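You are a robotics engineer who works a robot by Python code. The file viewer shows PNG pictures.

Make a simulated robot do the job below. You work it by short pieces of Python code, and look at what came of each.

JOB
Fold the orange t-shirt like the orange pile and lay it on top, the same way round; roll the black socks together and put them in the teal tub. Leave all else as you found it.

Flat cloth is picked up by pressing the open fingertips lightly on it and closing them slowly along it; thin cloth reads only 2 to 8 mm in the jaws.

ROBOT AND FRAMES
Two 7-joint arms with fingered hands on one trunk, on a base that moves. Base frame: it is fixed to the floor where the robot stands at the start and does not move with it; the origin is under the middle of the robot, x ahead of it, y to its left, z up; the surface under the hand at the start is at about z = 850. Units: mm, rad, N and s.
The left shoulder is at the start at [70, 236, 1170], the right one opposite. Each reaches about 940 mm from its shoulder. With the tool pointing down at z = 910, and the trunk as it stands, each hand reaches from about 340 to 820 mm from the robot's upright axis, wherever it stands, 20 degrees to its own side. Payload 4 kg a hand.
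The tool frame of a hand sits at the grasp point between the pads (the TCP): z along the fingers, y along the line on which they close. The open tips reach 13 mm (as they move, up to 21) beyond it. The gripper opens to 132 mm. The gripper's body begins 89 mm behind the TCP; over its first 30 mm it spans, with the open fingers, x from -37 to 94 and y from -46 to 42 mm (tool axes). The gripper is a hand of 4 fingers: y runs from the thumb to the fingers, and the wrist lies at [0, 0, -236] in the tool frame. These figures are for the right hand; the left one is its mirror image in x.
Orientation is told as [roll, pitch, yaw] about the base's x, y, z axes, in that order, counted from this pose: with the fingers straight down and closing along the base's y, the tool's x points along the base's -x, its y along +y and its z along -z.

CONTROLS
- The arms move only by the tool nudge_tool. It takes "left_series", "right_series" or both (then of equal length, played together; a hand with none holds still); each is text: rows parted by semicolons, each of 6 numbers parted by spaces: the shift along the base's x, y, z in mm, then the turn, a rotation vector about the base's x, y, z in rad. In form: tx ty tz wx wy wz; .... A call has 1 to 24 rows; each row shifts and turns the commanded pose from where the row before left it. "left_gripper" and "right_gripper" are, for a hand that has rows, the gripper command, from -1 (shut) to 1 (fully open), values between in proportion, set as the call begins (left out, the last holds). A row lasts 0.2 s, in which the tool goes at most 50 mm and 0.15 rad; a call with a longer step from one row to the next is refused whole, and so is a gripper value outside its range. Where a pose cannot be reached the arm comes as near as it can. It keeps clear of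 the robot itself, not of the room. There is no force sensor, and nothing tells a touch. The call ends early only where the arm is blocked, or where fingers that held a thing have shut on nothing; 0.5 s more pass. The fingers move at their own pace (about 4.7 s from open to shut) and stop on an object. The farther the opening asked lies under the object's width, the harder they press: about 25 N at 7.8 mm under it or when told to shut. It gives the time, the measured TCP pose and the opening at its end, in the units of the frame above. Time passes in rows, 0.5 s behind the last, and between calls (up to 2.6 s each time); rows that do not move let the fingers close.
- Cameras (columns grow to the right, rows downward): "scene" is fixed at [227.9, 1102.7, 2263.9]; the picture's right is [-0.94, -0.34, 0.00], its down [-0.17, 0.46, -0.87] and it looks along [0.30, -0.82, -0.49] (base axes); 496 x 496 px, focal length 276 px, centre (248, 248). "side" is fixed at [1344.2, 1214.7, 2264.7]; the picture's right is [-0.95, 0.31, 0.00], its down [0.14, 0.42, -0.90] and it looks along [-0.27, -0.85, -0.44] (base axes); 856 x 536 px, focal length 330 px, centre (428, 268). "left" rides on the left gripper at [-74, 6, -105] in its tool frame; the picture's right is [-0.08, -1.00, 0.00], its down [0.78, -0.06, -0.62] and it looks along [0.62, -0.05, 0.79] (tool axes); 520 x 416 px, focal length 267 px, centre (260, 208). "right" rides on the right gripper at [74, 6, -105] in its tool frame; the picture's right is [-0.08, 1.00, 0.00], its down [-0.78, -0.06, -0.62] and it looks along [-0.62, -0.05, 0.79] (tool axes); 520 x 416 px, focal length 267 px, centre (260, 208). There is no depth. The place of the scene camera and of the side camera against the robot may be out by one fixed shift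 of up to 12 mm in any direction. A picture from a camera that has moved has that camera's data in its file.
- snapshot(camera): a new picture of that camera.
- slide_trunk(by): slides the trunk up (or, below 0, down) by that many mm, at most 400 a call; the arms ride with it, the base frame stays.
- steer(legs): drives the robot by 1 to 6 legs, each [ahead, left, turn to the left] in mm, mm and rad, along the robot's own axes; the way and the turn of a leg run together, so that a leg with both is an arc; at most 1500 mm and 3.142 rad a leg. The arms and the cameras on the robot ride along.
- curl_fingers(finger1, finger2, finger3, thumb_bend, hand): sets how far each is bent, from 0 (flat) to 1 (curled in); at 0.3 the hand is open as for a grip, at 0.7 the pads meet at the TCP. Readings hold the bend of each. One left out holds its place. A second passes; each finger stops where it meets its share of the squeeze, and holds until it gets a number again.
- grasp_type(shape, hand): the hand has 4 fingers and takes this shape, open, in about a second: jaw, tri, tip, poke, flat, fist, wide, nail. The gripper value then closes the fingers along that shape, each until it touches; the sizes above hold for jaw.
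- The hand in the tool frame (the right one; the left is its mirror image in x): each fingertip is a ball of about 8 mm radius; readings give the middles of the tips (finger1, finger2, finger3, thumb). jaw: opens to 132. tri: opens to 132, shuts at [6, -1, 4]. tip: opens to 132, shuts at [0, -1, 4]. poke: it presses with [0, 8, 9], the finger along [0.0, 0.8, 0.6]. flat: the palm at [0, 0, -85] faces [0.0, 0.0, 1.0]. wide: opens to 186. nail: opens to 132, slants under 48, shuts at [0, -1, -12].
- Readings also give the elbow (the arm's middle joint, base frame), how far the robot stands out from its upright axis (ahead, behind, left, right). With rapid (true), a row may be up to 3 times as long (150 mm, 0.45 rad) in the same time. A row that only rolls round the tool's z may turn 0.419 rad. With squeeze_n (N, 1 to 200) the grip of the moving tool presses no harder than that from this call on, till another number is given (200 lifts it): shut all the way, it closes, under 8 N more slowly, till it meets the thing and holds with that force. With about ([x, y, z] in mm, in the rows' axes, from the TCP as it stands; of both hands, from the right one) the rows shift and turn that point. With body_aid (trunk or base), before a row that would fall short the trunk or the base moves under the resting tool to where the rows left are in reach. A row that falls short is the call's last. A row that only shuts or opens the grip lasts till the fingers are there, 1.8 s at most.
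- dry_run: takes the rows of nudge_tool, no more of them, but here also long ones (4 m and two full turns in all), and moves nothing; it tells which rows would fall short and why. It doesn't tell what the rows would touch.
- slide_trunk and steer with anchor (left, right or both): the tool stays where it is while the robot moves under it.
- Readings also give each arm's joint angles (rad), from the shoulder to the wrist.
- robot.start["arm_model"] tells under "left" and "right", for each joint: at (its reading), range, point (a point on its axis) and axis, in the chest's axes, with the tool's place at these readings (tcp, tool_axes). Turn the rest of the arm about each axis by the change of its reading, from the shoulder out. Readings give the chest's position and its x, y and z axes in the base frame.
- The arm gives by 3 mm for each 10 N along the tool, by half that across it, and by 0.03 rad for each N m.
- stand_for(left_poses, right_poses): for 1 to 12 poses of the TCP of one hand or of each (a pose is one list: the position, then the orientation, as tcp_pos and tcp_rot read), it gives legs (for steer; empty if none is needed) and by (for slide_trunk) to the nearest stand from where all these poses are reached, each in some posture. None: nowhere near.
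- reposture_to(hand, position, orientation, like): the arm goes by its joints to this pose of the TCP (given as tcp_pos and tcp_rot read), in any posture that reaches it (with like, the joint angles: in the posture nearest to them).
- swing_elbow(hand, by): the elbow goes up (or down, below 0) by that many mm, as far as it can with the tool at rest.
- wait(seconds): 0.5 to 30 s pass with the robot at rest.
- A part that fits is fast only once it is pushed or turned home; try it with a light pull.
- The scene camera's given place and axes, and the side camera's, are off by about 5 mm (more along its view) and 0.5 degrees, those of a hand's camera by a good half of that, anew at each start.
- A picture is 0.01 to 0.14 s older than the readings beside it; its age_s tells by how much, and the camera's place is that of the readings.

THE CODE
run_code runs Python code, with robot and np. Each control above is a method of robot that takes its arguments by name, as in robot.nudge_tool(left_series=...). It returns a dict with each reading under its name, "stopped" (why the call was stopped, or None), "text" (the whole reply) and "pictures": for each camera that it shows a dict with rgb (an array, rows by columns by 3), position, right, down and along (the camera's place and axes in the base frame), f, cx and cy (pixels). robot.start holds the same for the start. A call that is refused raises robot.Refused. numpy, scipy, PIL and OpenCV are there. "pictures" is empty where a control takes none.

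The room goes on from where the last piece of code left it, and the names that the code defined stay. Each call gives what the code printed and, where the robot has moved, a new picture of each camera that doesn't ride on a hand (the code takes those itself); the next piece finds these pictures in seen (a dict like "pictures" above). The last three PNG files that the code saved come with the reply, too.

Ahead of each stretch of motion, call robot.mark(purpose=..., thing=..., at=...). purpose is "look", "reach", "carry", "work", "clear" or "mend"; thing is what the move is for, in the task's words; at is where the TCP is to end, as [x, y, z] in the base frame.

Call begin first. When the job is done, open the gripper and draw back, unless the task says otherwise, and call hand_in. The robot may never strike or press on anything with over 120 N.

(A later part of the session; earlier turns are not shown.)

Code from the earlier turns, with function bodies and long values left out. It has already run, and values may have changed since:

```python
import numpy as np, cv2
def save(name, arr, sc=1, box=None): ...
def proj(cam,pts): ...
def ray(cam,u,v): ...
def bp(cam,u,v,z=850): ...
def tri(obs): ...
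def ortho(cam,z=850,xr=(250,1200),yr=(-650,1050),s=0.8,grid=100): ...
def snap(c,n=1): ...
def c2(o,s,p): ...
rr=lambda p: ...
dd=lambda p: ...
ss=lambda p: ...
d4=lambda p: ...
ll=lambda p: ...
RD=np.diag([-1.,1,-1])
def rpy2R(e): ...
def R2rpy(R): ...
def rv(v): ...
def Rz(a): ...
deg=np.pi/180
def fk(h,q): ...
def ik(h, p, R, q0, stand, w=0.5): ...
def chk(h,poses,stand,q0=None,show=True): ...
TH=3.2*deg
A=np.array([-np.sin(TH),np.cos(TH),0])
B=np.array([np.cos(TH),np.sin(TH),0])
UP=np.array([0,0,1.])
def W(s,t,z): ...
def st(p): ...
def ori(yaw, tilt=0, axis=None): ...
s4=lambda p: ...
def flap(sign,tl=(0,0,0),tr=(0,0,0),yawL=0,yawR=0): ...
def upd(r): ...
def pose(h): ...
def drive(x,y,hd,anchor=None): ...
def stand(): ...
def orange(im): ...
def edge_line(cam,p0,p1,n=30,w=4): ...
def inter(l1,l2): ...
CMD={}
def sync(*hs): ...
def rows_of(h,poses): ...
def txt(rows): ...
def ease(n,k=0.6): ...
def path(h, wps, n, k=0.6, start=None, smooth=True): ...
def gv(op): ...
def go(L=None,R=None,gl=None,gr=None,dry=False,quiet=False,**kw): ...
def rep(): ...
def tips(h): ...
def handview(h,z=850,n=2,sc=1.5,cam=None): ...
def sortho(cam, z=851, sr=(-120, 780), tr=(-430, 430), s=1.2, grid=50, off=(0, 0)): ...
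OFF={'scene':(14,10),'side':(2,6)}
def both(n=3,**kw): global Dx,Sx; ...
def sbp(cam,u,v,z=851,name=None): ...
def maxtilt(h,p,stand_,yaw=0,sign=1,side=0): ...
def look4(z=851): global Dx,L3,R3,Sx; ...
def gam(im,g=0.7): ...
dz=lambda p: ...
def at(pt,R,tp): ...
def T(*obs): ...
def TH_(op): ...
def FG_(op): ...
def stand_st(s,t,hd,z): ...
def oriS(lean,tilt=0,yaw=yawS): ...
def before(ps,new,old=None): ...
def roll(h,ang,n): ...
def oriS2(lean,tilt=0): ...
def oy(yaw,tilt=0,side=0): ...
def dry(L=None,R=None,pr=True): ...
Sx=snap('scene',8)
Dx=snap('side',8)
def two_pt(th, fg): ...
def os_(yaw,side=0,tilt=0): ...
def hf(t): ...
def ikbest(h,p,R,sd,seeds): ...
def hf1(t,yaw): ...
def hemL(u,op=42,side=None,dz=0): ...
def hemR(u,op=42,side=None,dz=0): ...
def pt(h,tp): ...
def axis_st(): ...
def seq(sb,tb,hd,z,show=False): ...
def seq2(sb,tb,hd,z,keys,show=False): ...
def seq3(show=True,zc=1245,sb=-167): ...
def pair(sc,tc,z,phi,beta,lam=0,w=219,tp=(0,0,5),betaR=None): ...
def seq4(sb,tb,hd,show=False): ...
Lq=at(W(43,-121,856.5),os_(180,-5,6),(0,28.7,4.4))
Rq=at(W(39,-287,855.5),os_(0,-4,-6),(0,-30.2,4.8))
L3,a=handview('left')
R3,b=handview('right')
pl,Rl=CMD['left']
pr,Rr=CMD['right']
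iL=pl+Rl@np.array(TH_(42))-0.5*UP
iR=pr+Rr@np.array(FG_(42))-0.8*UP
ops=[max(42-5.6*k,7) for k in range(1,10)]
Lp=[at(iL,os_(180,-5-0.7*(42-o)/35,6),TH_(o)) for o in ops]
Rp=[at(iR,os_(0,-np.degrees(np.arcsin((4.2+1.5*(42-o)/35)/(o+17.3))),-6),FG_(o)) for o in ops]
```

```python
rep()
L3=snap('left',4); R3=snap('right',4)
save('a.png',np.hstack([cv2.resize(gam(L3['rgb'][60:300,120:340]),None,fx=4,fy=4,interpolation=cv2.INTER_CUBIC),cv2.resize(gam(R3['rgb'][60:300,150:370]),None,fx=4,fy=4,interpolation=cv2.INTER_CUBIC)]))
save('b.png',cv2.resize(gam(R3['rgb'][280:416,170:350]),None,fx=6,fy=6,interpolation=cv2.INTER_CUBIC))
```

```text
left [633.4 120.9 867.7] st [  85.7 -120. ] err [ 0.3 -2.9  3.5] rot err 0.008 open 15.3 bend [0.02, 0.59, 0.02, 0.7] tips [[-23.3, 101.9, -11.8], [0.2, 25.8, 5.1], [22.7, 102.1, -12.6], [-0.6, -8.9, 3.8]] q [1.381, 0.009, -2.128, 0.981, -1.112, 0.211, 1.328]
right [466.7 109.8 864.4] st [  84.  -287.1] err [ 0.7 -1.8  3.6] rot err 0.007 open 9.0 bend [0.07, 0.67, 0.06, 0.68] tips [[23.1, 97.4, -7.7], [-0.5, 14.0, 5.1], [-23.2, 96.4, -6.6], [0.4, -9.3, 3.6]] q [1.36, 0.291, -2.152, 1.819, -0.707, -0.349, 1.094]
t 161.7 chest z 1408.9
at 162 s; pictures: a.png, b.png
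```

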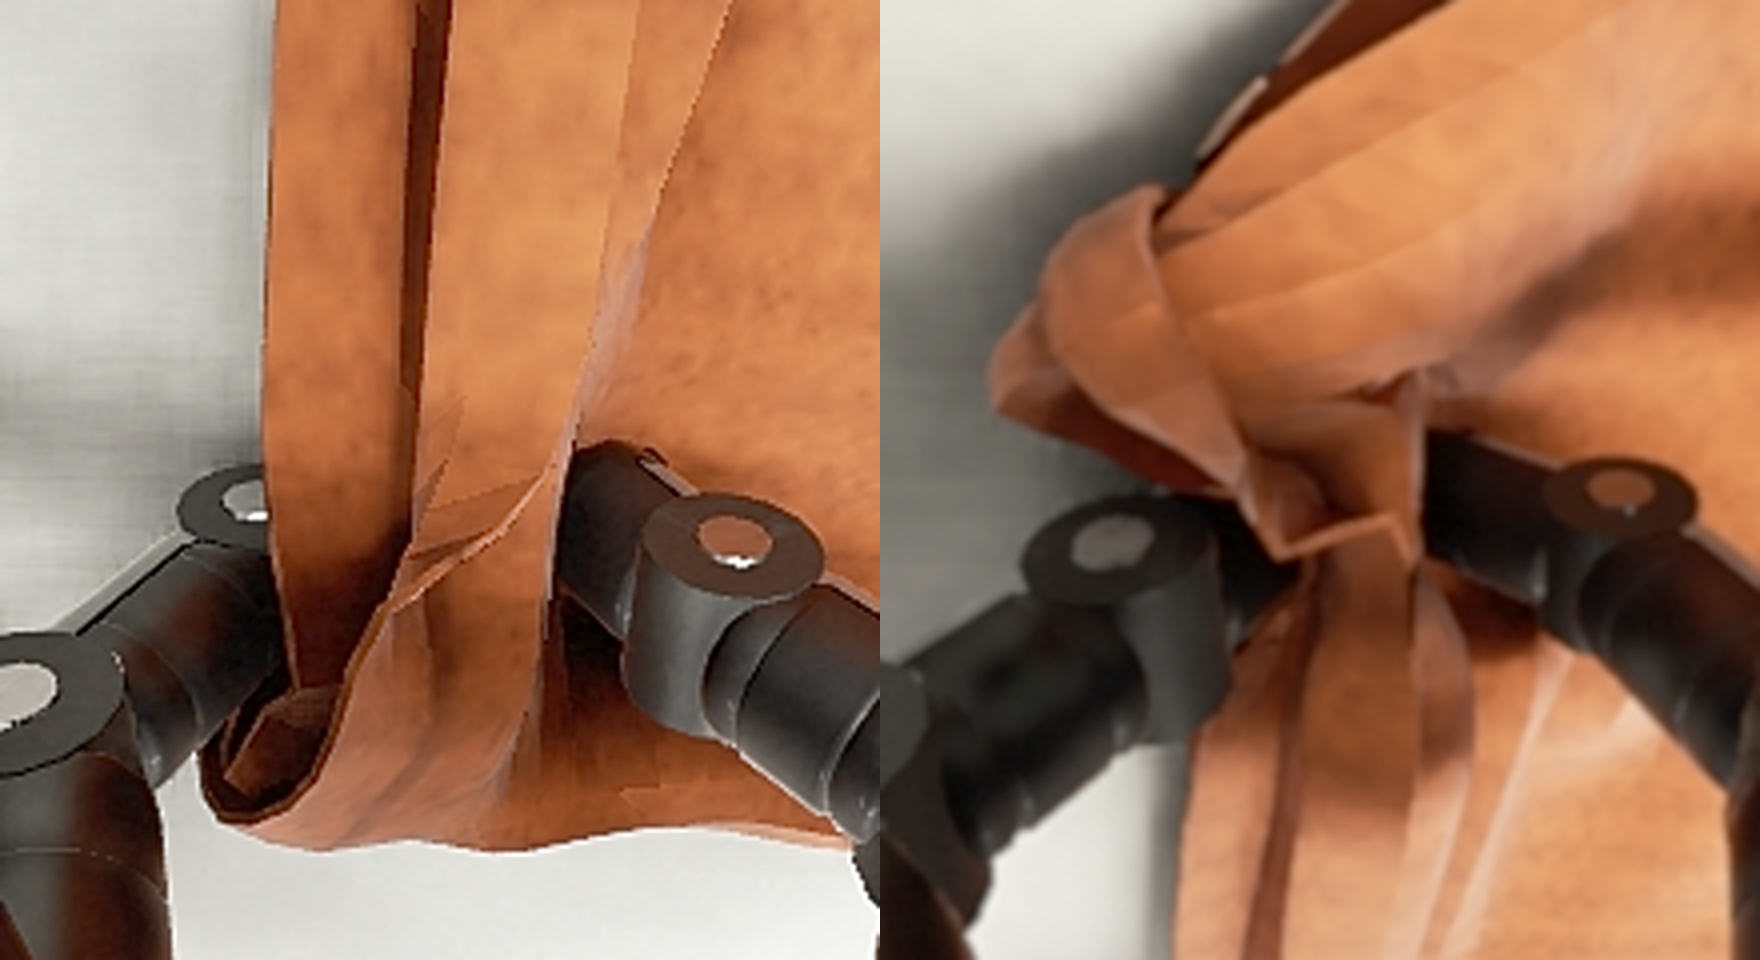

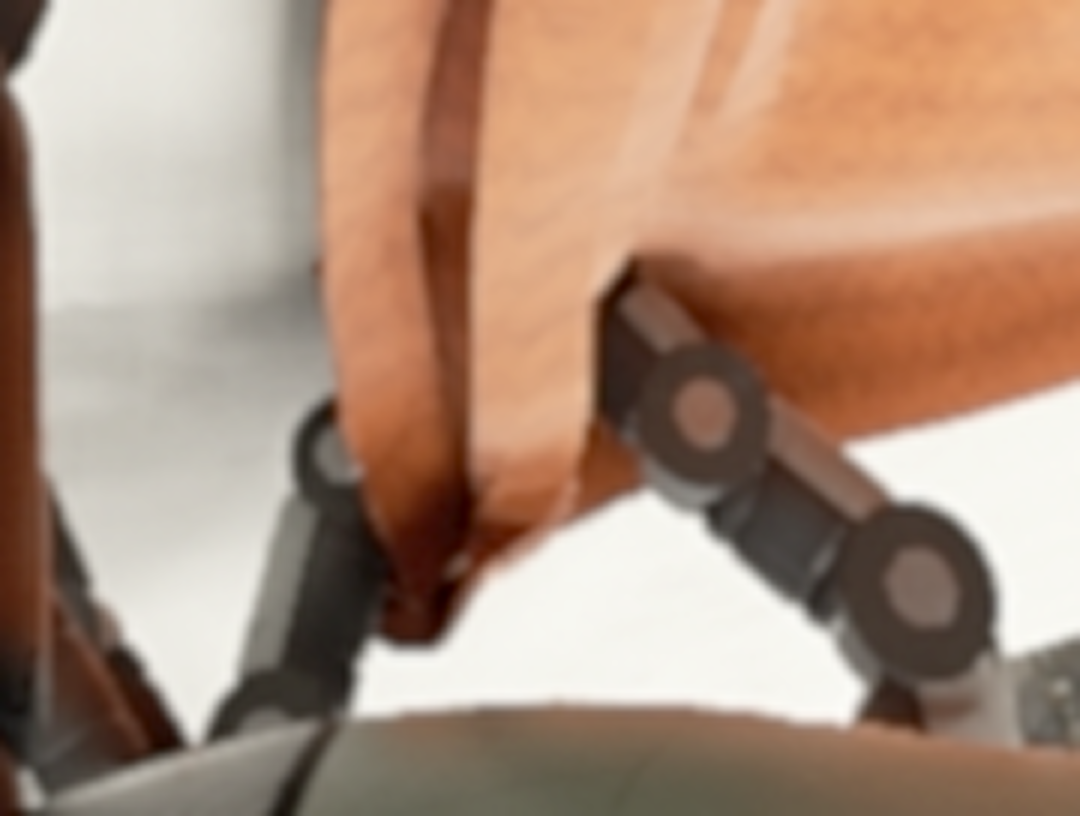

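```python
upd(robot.wait(seconds=0.5)); rep()
robot.mark(purpose='carry',thing='folded orange t-shirt (onto the orange pile)',at=[float(v) for v in W(-85,25,895)])
pl,Rl=CMD['left']; pr,Rr=CMD['right']
Lp=path('left',[(pl+52*UP+8*A,os_(180,-2,6))],5); Rp=path('right',[(pr+54*UP+4*A,os_(0,-8,-6))],5)
if dry(Lp,Rp):
    go(Lp,Rp)
    for h in('left','right'): print(h,[np.r_[st(p),p[2]] for p in tips(h)])
    look4()
```

```text
left [633.2 121.2 866.3] st [  86.  -120.2] err [ 0.1 -2.6  2.1] rot err 0.006 open 12.6 bend [0.26, 0.65, 0.24, 0.71] tips [[-23.7, 79.2, 2.8], [0.6, 16.6, 2.4], [23.1, 80.6, 3.1], [0.3, -4.7, 2.0]] q [1.379, 0.007, -2.129, 0.979, -1.112, 0.211, 1.328]
right [466.7 109.8 864.2] st [  84.  -287.1] err [ 0.7 -1.8  3.4] rot err 0.008 open 9.5 bend [0.26, 0.67, 0.2, 0.68] tips [[22.6, 78.3, 3.1], [-0.5, 14.0, 5.1], [-22.7, 84.2, 0.7], [-0.6, -9.8, 2.0]] q [1.36, 0.293, -2.152, 1.82, -0.705, -0.347, 1.093]
t 162.9 chest z 1409.0
['every row is in reach']
left [632.6 129.6 917.1] st [  94.5 -120.3] err [-0.1 -2.1  0.9] rot err 0.004 open 9.4 bend [0.27, 0.66, 0.27, 0.7] tips [[-22.9, 77.6, 4.0], [0.2, 16.3, 3.1], [23.2, 78.2, 2.8], [-0.6, -4.5, 2.6]] q [1.492, 0.147, -2.075, 1.234, -1.108, 0.185, 1.41]
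right [465.9 113.8 915.4] st [  88.  -287.6] err [ 0.1 -1.7  0.6] rot err 0.006 open 9.4 bend [0.27, 0.67, 0.27, 0.68] tips [[23.7, 78.0, 3.2], [0.4, 13.1, 4.5], [-22.9, 78.0, 4.1], [-0.6, -9.8, 2.0]] q [1.466, 0.22, -2.086, 1.915, -0.923, -0.344, 1.316]
t 164.5 chest z 1409.2
left [array([  17. , -143.5,  912.7]), array([  78.3, -120.4,  913.4]), array([ 16.5, -97.5, 909. ]), array([  99.1, -121.2,  914.7])]
right [array([ 165.8, -311.6,  920.7]), array([ 101.6, -287.7,  912.7]), array([ 165.7, -265.2,  924.5]), array([  78.6, -286.7,  912.1])]
at 165 s; pictures: scene, side, a.png, b.png, c.png
```

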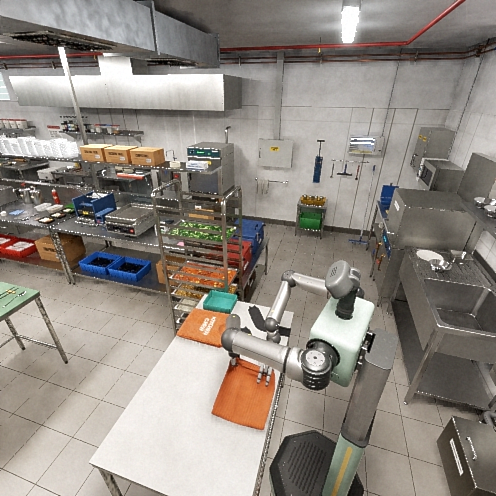

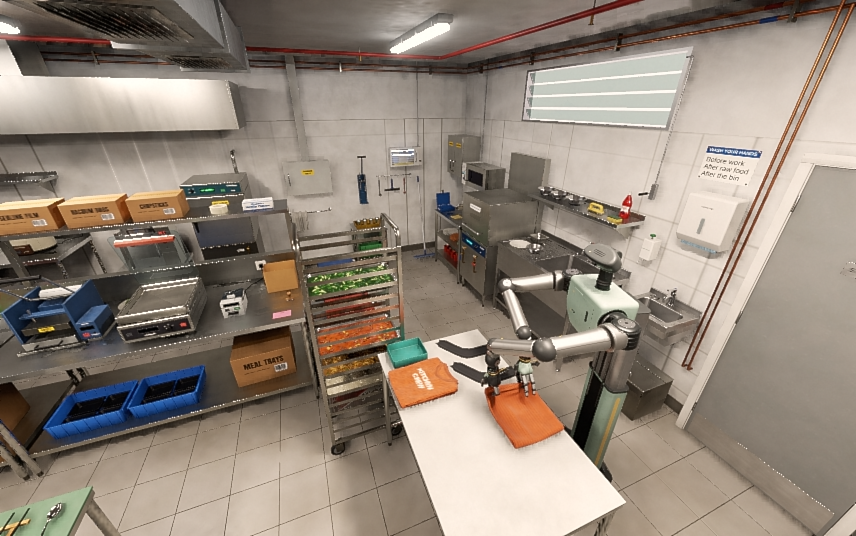

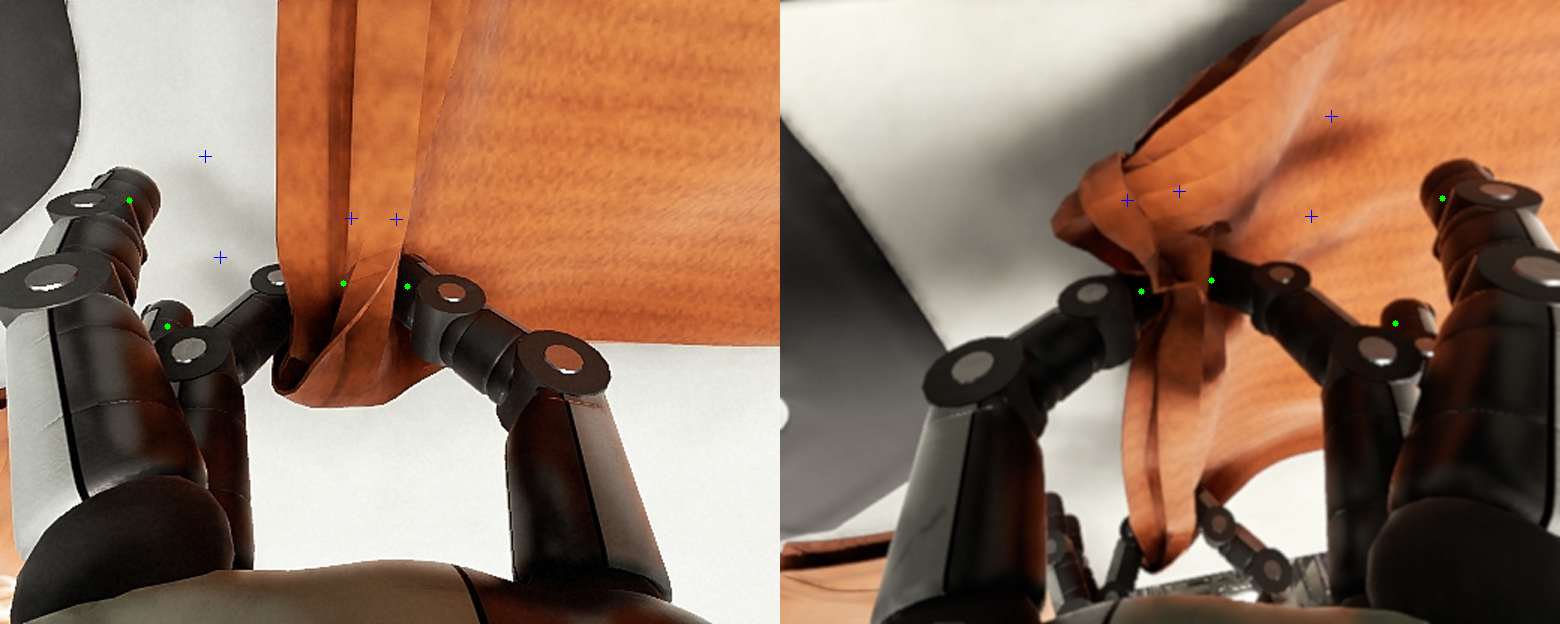

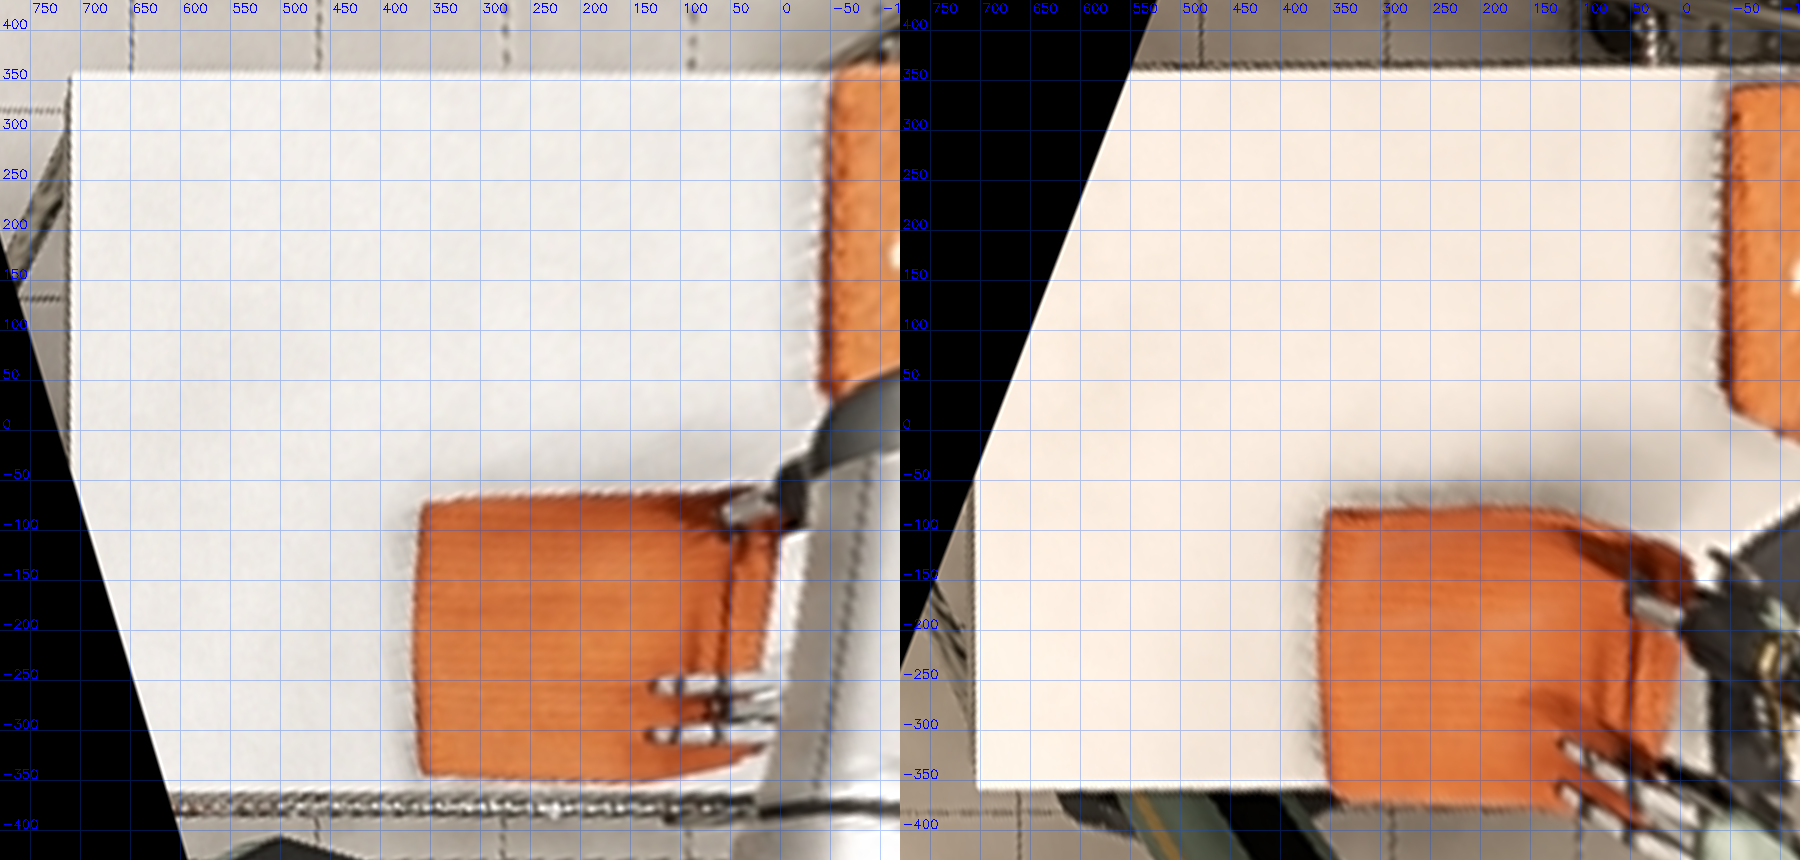

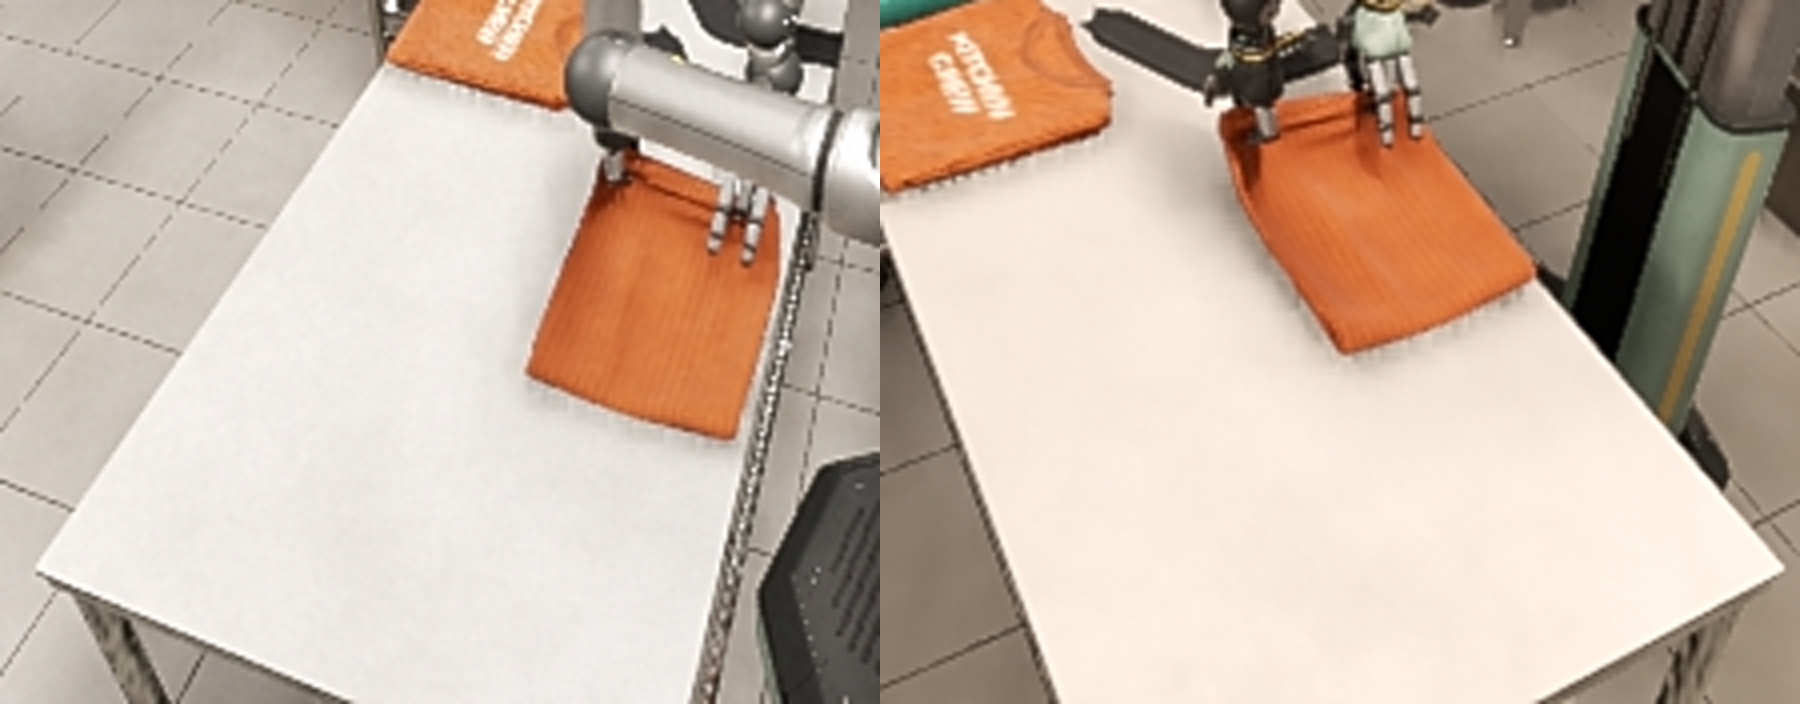

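```python
PL=(0,6,3); PR=(0,1.7,3.2)
print(pt('left',PL),pt('right',PR),axis_st())
def pair(sc,tc,z,phi,beta,lam=6,w=167,betaR=None):
    c=W(sc,tc,z); Q=Rz(phi*deg)
    def Rr(yaw,b,l): return Q@rv(B*-b*deg)@rv(A*l*deg)@Rz(TH+yaw*deg)@RD
    return at(c+Q@B*w/2,Rr(180,beta,lam),PL), at(c-Q@B*w/2,Rr(0,beta if betaR is None else betaR,-lam),PR)
keys=[(112,-204,1000,0,0),(138,-200,1090,0,3),(145,-185,1160,8,8),(125,-155,1200,28,18),(85,-115,1212,52,32),(20,-70,1214,73.6,46)]
sd1=stand(); print(sd1)
Q={}
for i,h in enumerate(('left','right')):
    q,e=chk(h,[pair(*k)[i] for k in keys],sd1); Q[h]=q
    print('after drive')
    sb=-167
    for k,zc in [((sb,-30,1214,90,46),1409),((sb,-30,1214,90,46),1330),((sb,100,1214,90,60),1330),((sb,100,1214,90,60),1250),((sb,230,1208,90,75),1250),((sb,330,1190,90,84),1250),((sb,280,1120,90,75),1250),((sb,170,1000,90,50),1250),((sb,60,895,90,18),1250)]:
        q,e=chk(h,[pair(*k)[i]],stand_st(sb,-640,0,zc),q)
Lp=path('left',[pair(*k)[0] for k in keys],22); Rp=path('right',[pair(*k)[1] for k in keys],22)
dry(Lp,Rp)
```

```text
[  88.6 -120.6  913.9] [  90.1 -287.3  912.5] [ 185.  -656.7  -16.4]
(92.0, 190.1, -0.23, 1409.2)
left [ 631.  153. 1003.] err 0.0 0.000 1.64 0.30 -2.00 1.47 -1.18 0.21 1.46
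left [ 634.  179. 1093.] err 0.0 0.000 1.79 0.45 -1.92 1.64 -1.26 0.29 1.47
left [ 646.  199. 1162.] err 0.0 0.000 1.89 0.60 -1.84 1.72 -1.30 0.36 1.56
left [ 665.  207. 1201.] err 0.0 0.000 1.90 0.78 -1.75 1.86 -1.22 0.25 1.90
left [ 681.  193. 1211.] err 0.0 0.000 1.86 0.87 -1.70 2.09 -1.10 -0.14 2.38
left [ 700.  141. 1212.] err 0.0 0.000 1.70 0.60 -1.59 2.11 -1.36 -0.66 2.97
after drive
left [ 726.  -43. 1212.] err 0.0 0.000 1.64 0.58 -1.51 2.09 -1.43 -0.69 2.97
left [ 726.  -43. 1212.] err 2.3 0.022 1.86 0.59 -1.52 2.08 -1.44 -0.46 2.97
left [ 857.  -36. 1210.] err 0.0 0.000 1.79 0.56 -1.69 1.78 -0.97 -0.73 2.55
left [ 857.  -36. 1210.] err 0.0 0.000 1.91 0.54 -1.61 1.73 -1.12 -0.60 2.60
left [ 988.  -28. 1203.] err 0.0 0.000 1.86 0.42 -1.89 1.37 -0.46 -0.64 2.22
left [1089.  -23. 1184.] err 0.0 0.000 1.70 0.17 -2.04 0.80 -0.10 -0.45 2.09
left [1038.  -26. 1115.] err 0.0 0.000 1.71 0.29 -2.02 1.09 -0.23 -0.55 2.16
left [926. -32. 997.] err 0.0 0.000 1.71 0.38 -1.95 1.37 -0.68 -0.46 2.43
left [816. -38. 896.] err 0.0 0.000 1.64 0.31 -1.91 1.27 -1.02 -0.04 2.54
right [ 464.  136. 1003.] err 0.0 0.000 1.64 0.06 -1.96 1.99 -1.19 -0.19 1.62
right [ 467.  162. 1093.] err 0.0 0.000 1.81 -0.03 -1.79 2.00 -1.33 0.03 1.72
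right [ 483.  159. 1163.] err 0.0 0.000 1.96 -0.05 -1.70 1.95 -1.43 0.20 1.55
right [ 525.  114. 1204.] err 0.0 0.000 2.10 -0.01 -1.77 1.95 -1.44 0.20 1.12
right [ 590.   52. 1216.] err 0.0 0.000 2.16 0.12 -1.90 2.05 -1.36 -0.09 0.66
right [ 667.  -23. 1217.] err 0.0 0.000 2.13 0.44 -2.10 2.11 -0.99 -0.50 -0.02
after drive
right [ 741. -210. 1217.] err 0.0 0.000 2.14 0.47 -2.11 2.12 -0.98 -0.50 -0.04
right [ 741. -210. 1217.] err 0.0 0.000 2.28 0.50 -2.02 2.10 -1.06 -0.31 -0.05
right [ 870. -203. 1217.] err 0.0 0.000 2.15 0.42 -2.16 1.79 -0.74 -0.54 -0.35
right [ 870. -203. 1217.] err 0.0 0.000 2.27 0.43 -2.10 1.75 -0.84 -0.39 -0.34
right [ 999. -196. 1210.] err 0.0 0.000 2.08 0.28 -2.27 1.37 -0.40 -0.52 -0.58
right [1099. -190. 1192.] err 0.0 0.000 1.82 0.08 -2.38 0.80 -0.12 -0.41 -0.69
right [1049. -193. 1122.] err 0.0 0.000 1.87 0.17 -2.36 1.09 -0.23 -0.48 -0.63
right [ 940. -199. 1003.] err 0.0 0.000 1.91 0.25 -2.32 1.37 -0.53 -0.31 -0.45
right [ 833. -205.  899.] err 0.0 0.000 1.83 0.21 -2.29 1.31 -0.75 0.17 -0.39
['every row is in reach']
at 165 s; pictures: scene, side
```

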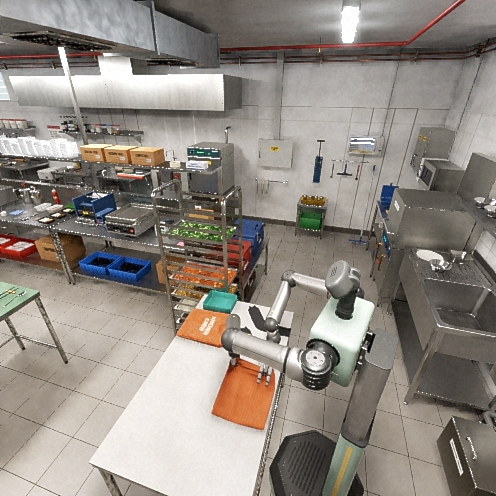

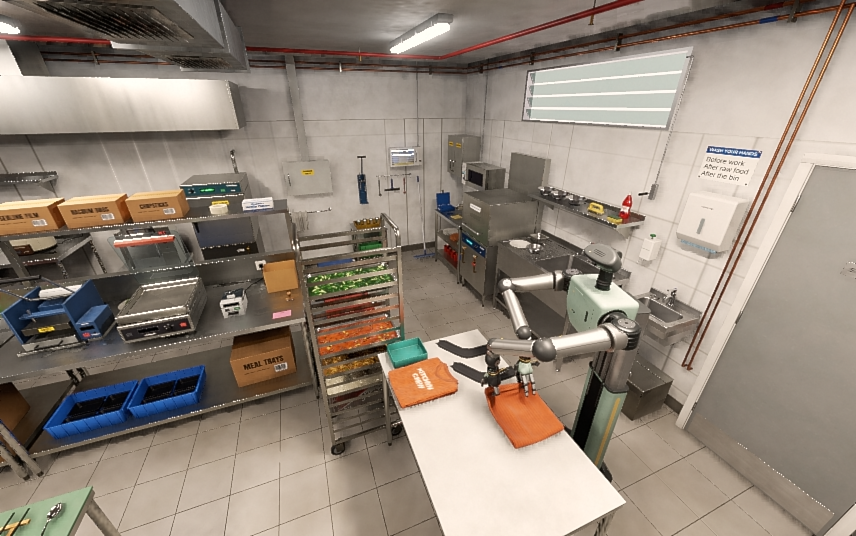

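```python
keys=[(112,-204,1000,0,0),(140,-200,1090,0,3),(152,-185,1165,7,8),(148,-160,1200,20,15)]
Lp=path('left',[pair(*k)[0] for k in keys],13,k=0.5); Rp=path('right',[pair(*k)[1] for k in keys],13,k=0.5)
if dry(Lp,Rp):
    go(Lp,Rp); print(pt('left',PL),pt('right',PR))
    look4(); save('c.png',np.hstack([cv2.resize(Dx['rgb'][300:460,430:610],None,fx=5,fy=5,interpolation=cv2.INTER_CUBIC),cv2.resize(Sx['rgb'][280:440,160:320],None,fx=5,fy=5,interpolation=cv2.INTER_CUBIC)]))
```

```text
['every row is in reach']
left [ 663.9  217.5 1201.1] st [180.5 -84.2] err [-0.5 -2.4 -0.2] rot err 0.004 open 8.0 bend [0.27, 0.66, 0.27, 0.7] tips [[-22.9, 77.6, 4.0], [0.0, 16.4, 3.9], [23.2, 78.2, 2.8], [-0.5, -3.4, 2.6]] q [2.016, 0.737, -1.906, 1.808, -1.176, 0.377, 1.749]
right [ 513.4  144.6 1202.7] st [ 116.1 -238.5] err [ 0.1 -2.5 -0.8] rot err 0.004 open 9.2 bend [0.27, 0.67, 0.27, 0.68] tips [[23.7, 78.0, 3.2], [0.4, 13.1, 4.5], [-22.5, 77.1, 4.7], [-0.6, -9.8, 2.0]] q [2.281, -0.113, -1.892, 1.925, -1.199, 0.374, 1.337]
t 168.2 chest z 1410.1
[ 174.2  -82.2 1199.8] [ 117.  -238.5 1199.2]
at 168 s; pictures: scene, side, a.png, b.png, c.png
```

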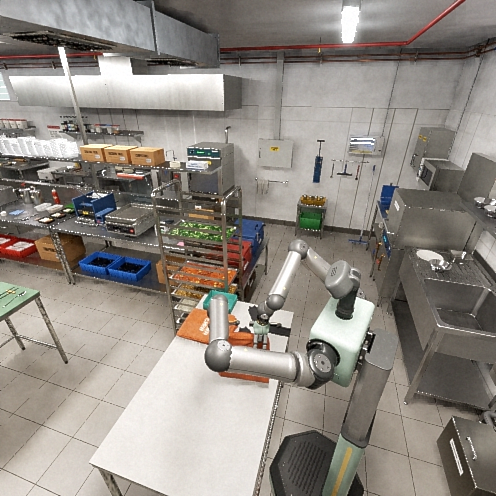

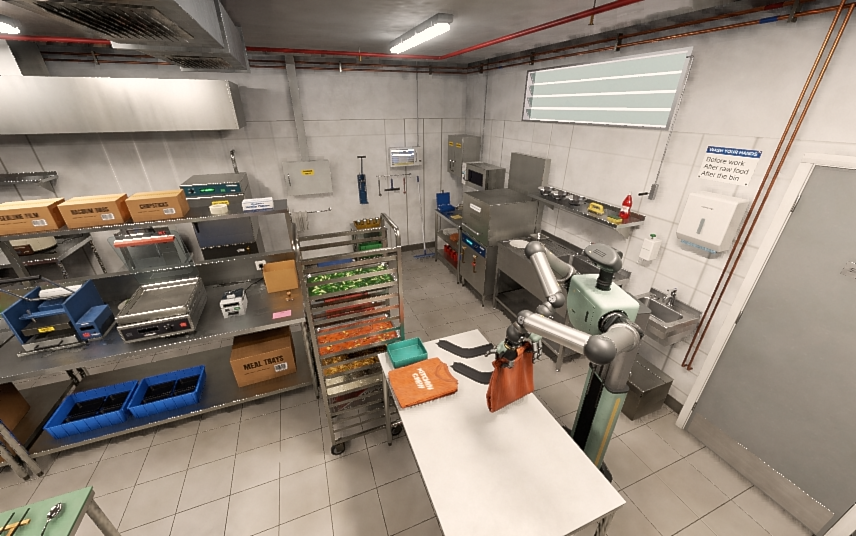

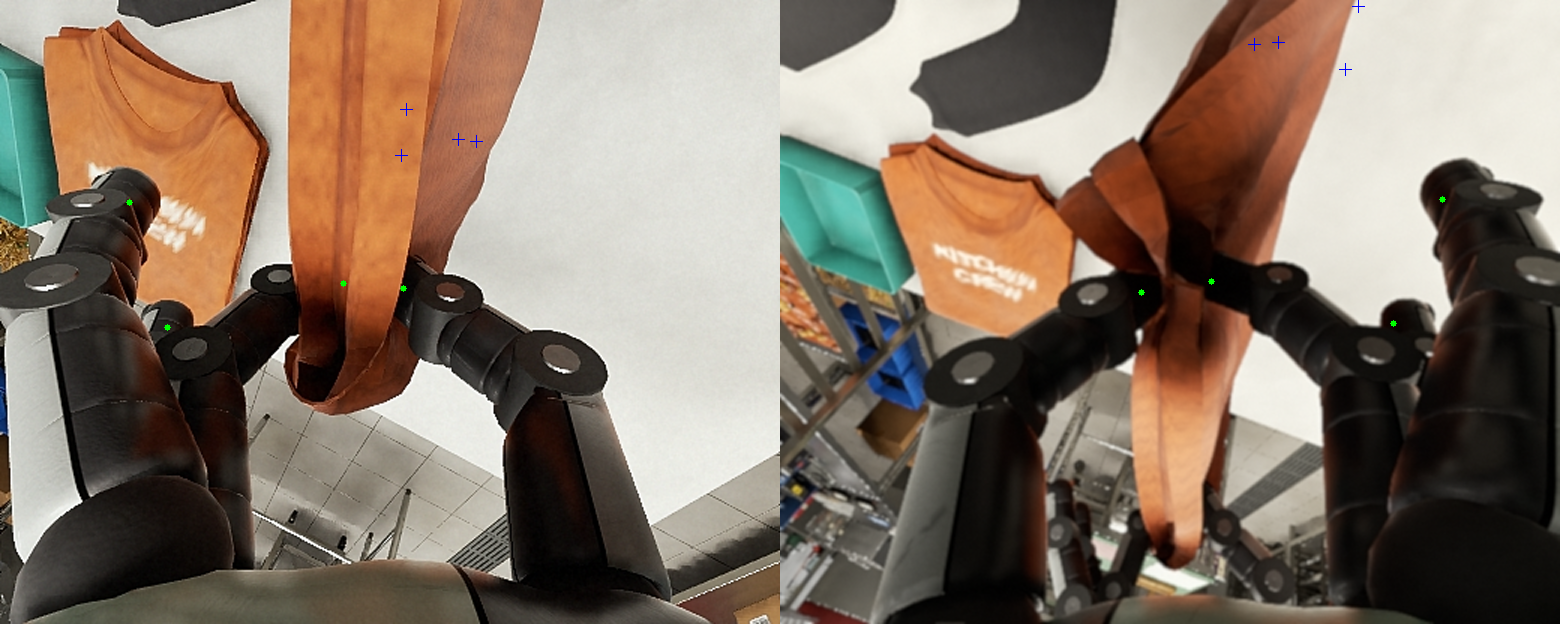

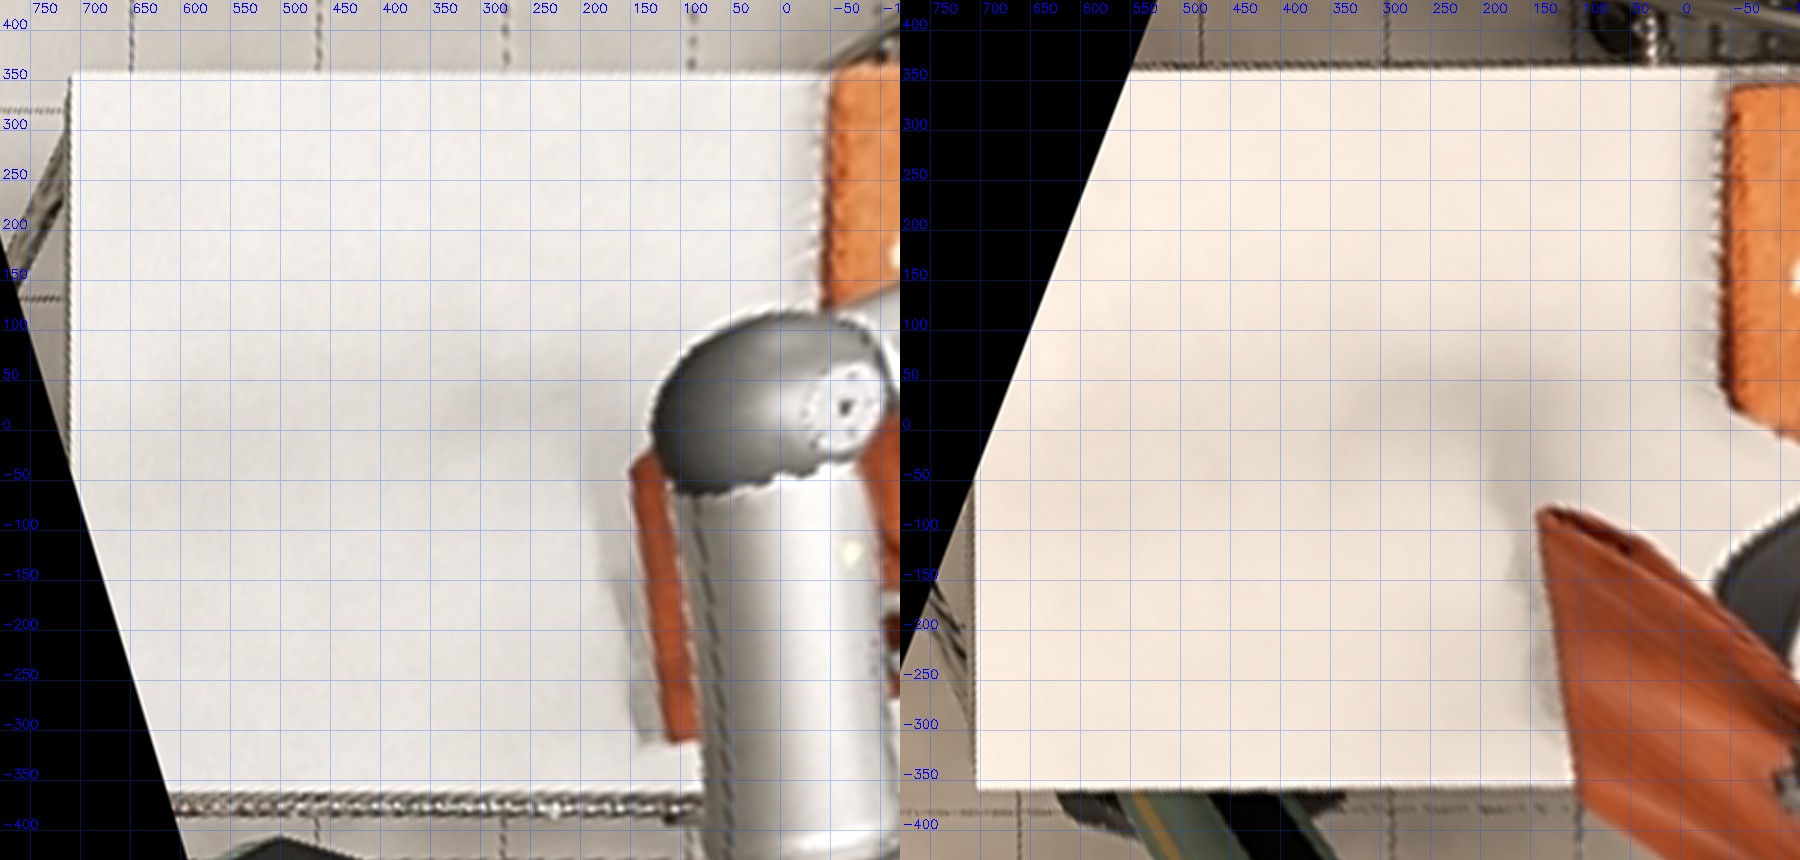

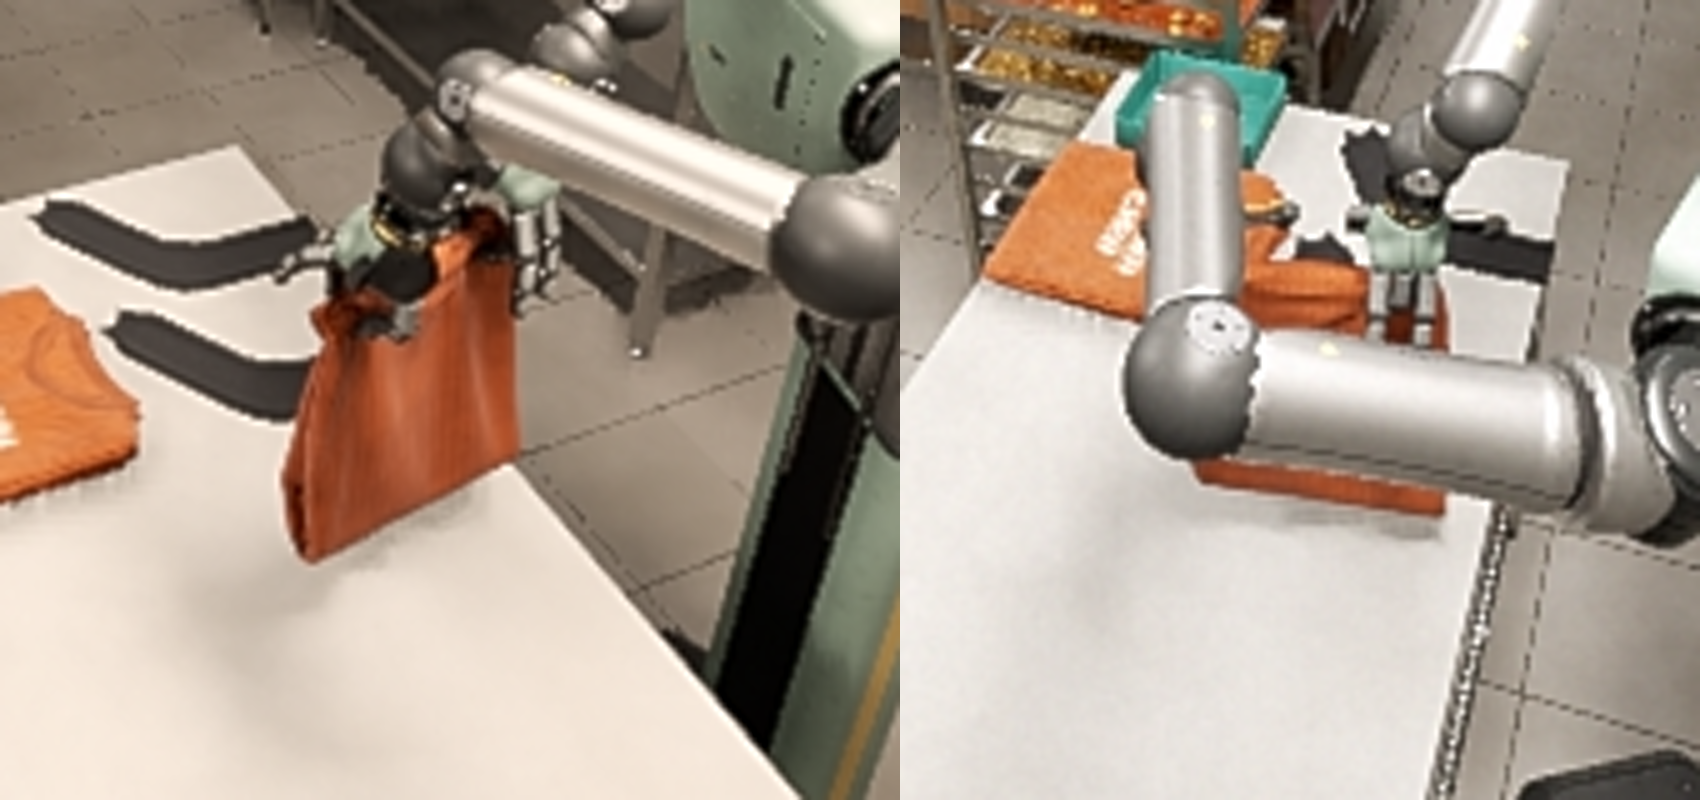

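```python
def shifted(cam,name):
    c=dict(cam); c['position']=np.array(cam['position'])-np.array([*OFF[name],0]); return c
def tri2(ds,ss):
    p,e=tri([(shifted(Dx,'side'),*ds),(shifted(Sx,'scene'),*ss)]); return np.r_[st(p),p[2]],np.round(e,1)
print(tri2((491.6,412.4),(219.4,376.2)),tri2((533.8,391.6),(269,383)))
L4,R4=L3,R3
save('a.png',np.hstack([sortho(L3,z=876,sr=(-520,20),tr=(-100,420),s=1.6),sortho(R3,z=876,sr=(-520,20),tr=(-100,420),s=1.6)]))
save('b.png',np.hstack([sortho(Sx,z=876,sr=(-520,20),tr=(-100,420),s=1.6,off=OFF['scene']),sortho(Dx,z=876,sr=(-520,20),tr=(-100,420),s=1.6,off=OFF['side'])]))
save('c.png',np.hstack([cv2.resize(gam(L3['rgb'][0:240,0:200]),None,fx=4,fy=4,interpolation=cv2.INTER_CUBIC),cv2.resize(gam(R3['rgb'][0:240,0:240]),None,fx=4,fy=4,interpolation=cv2.INTER_CUBIC)]))
```

```text
(array([183.3, -51.1, 908.1]), array([2.7, 2.7])) (array([ 151.7, -322.3,  915.4]), array([1., 1.]))
at 168 s; pictures: a.png, b.png, c.png
```

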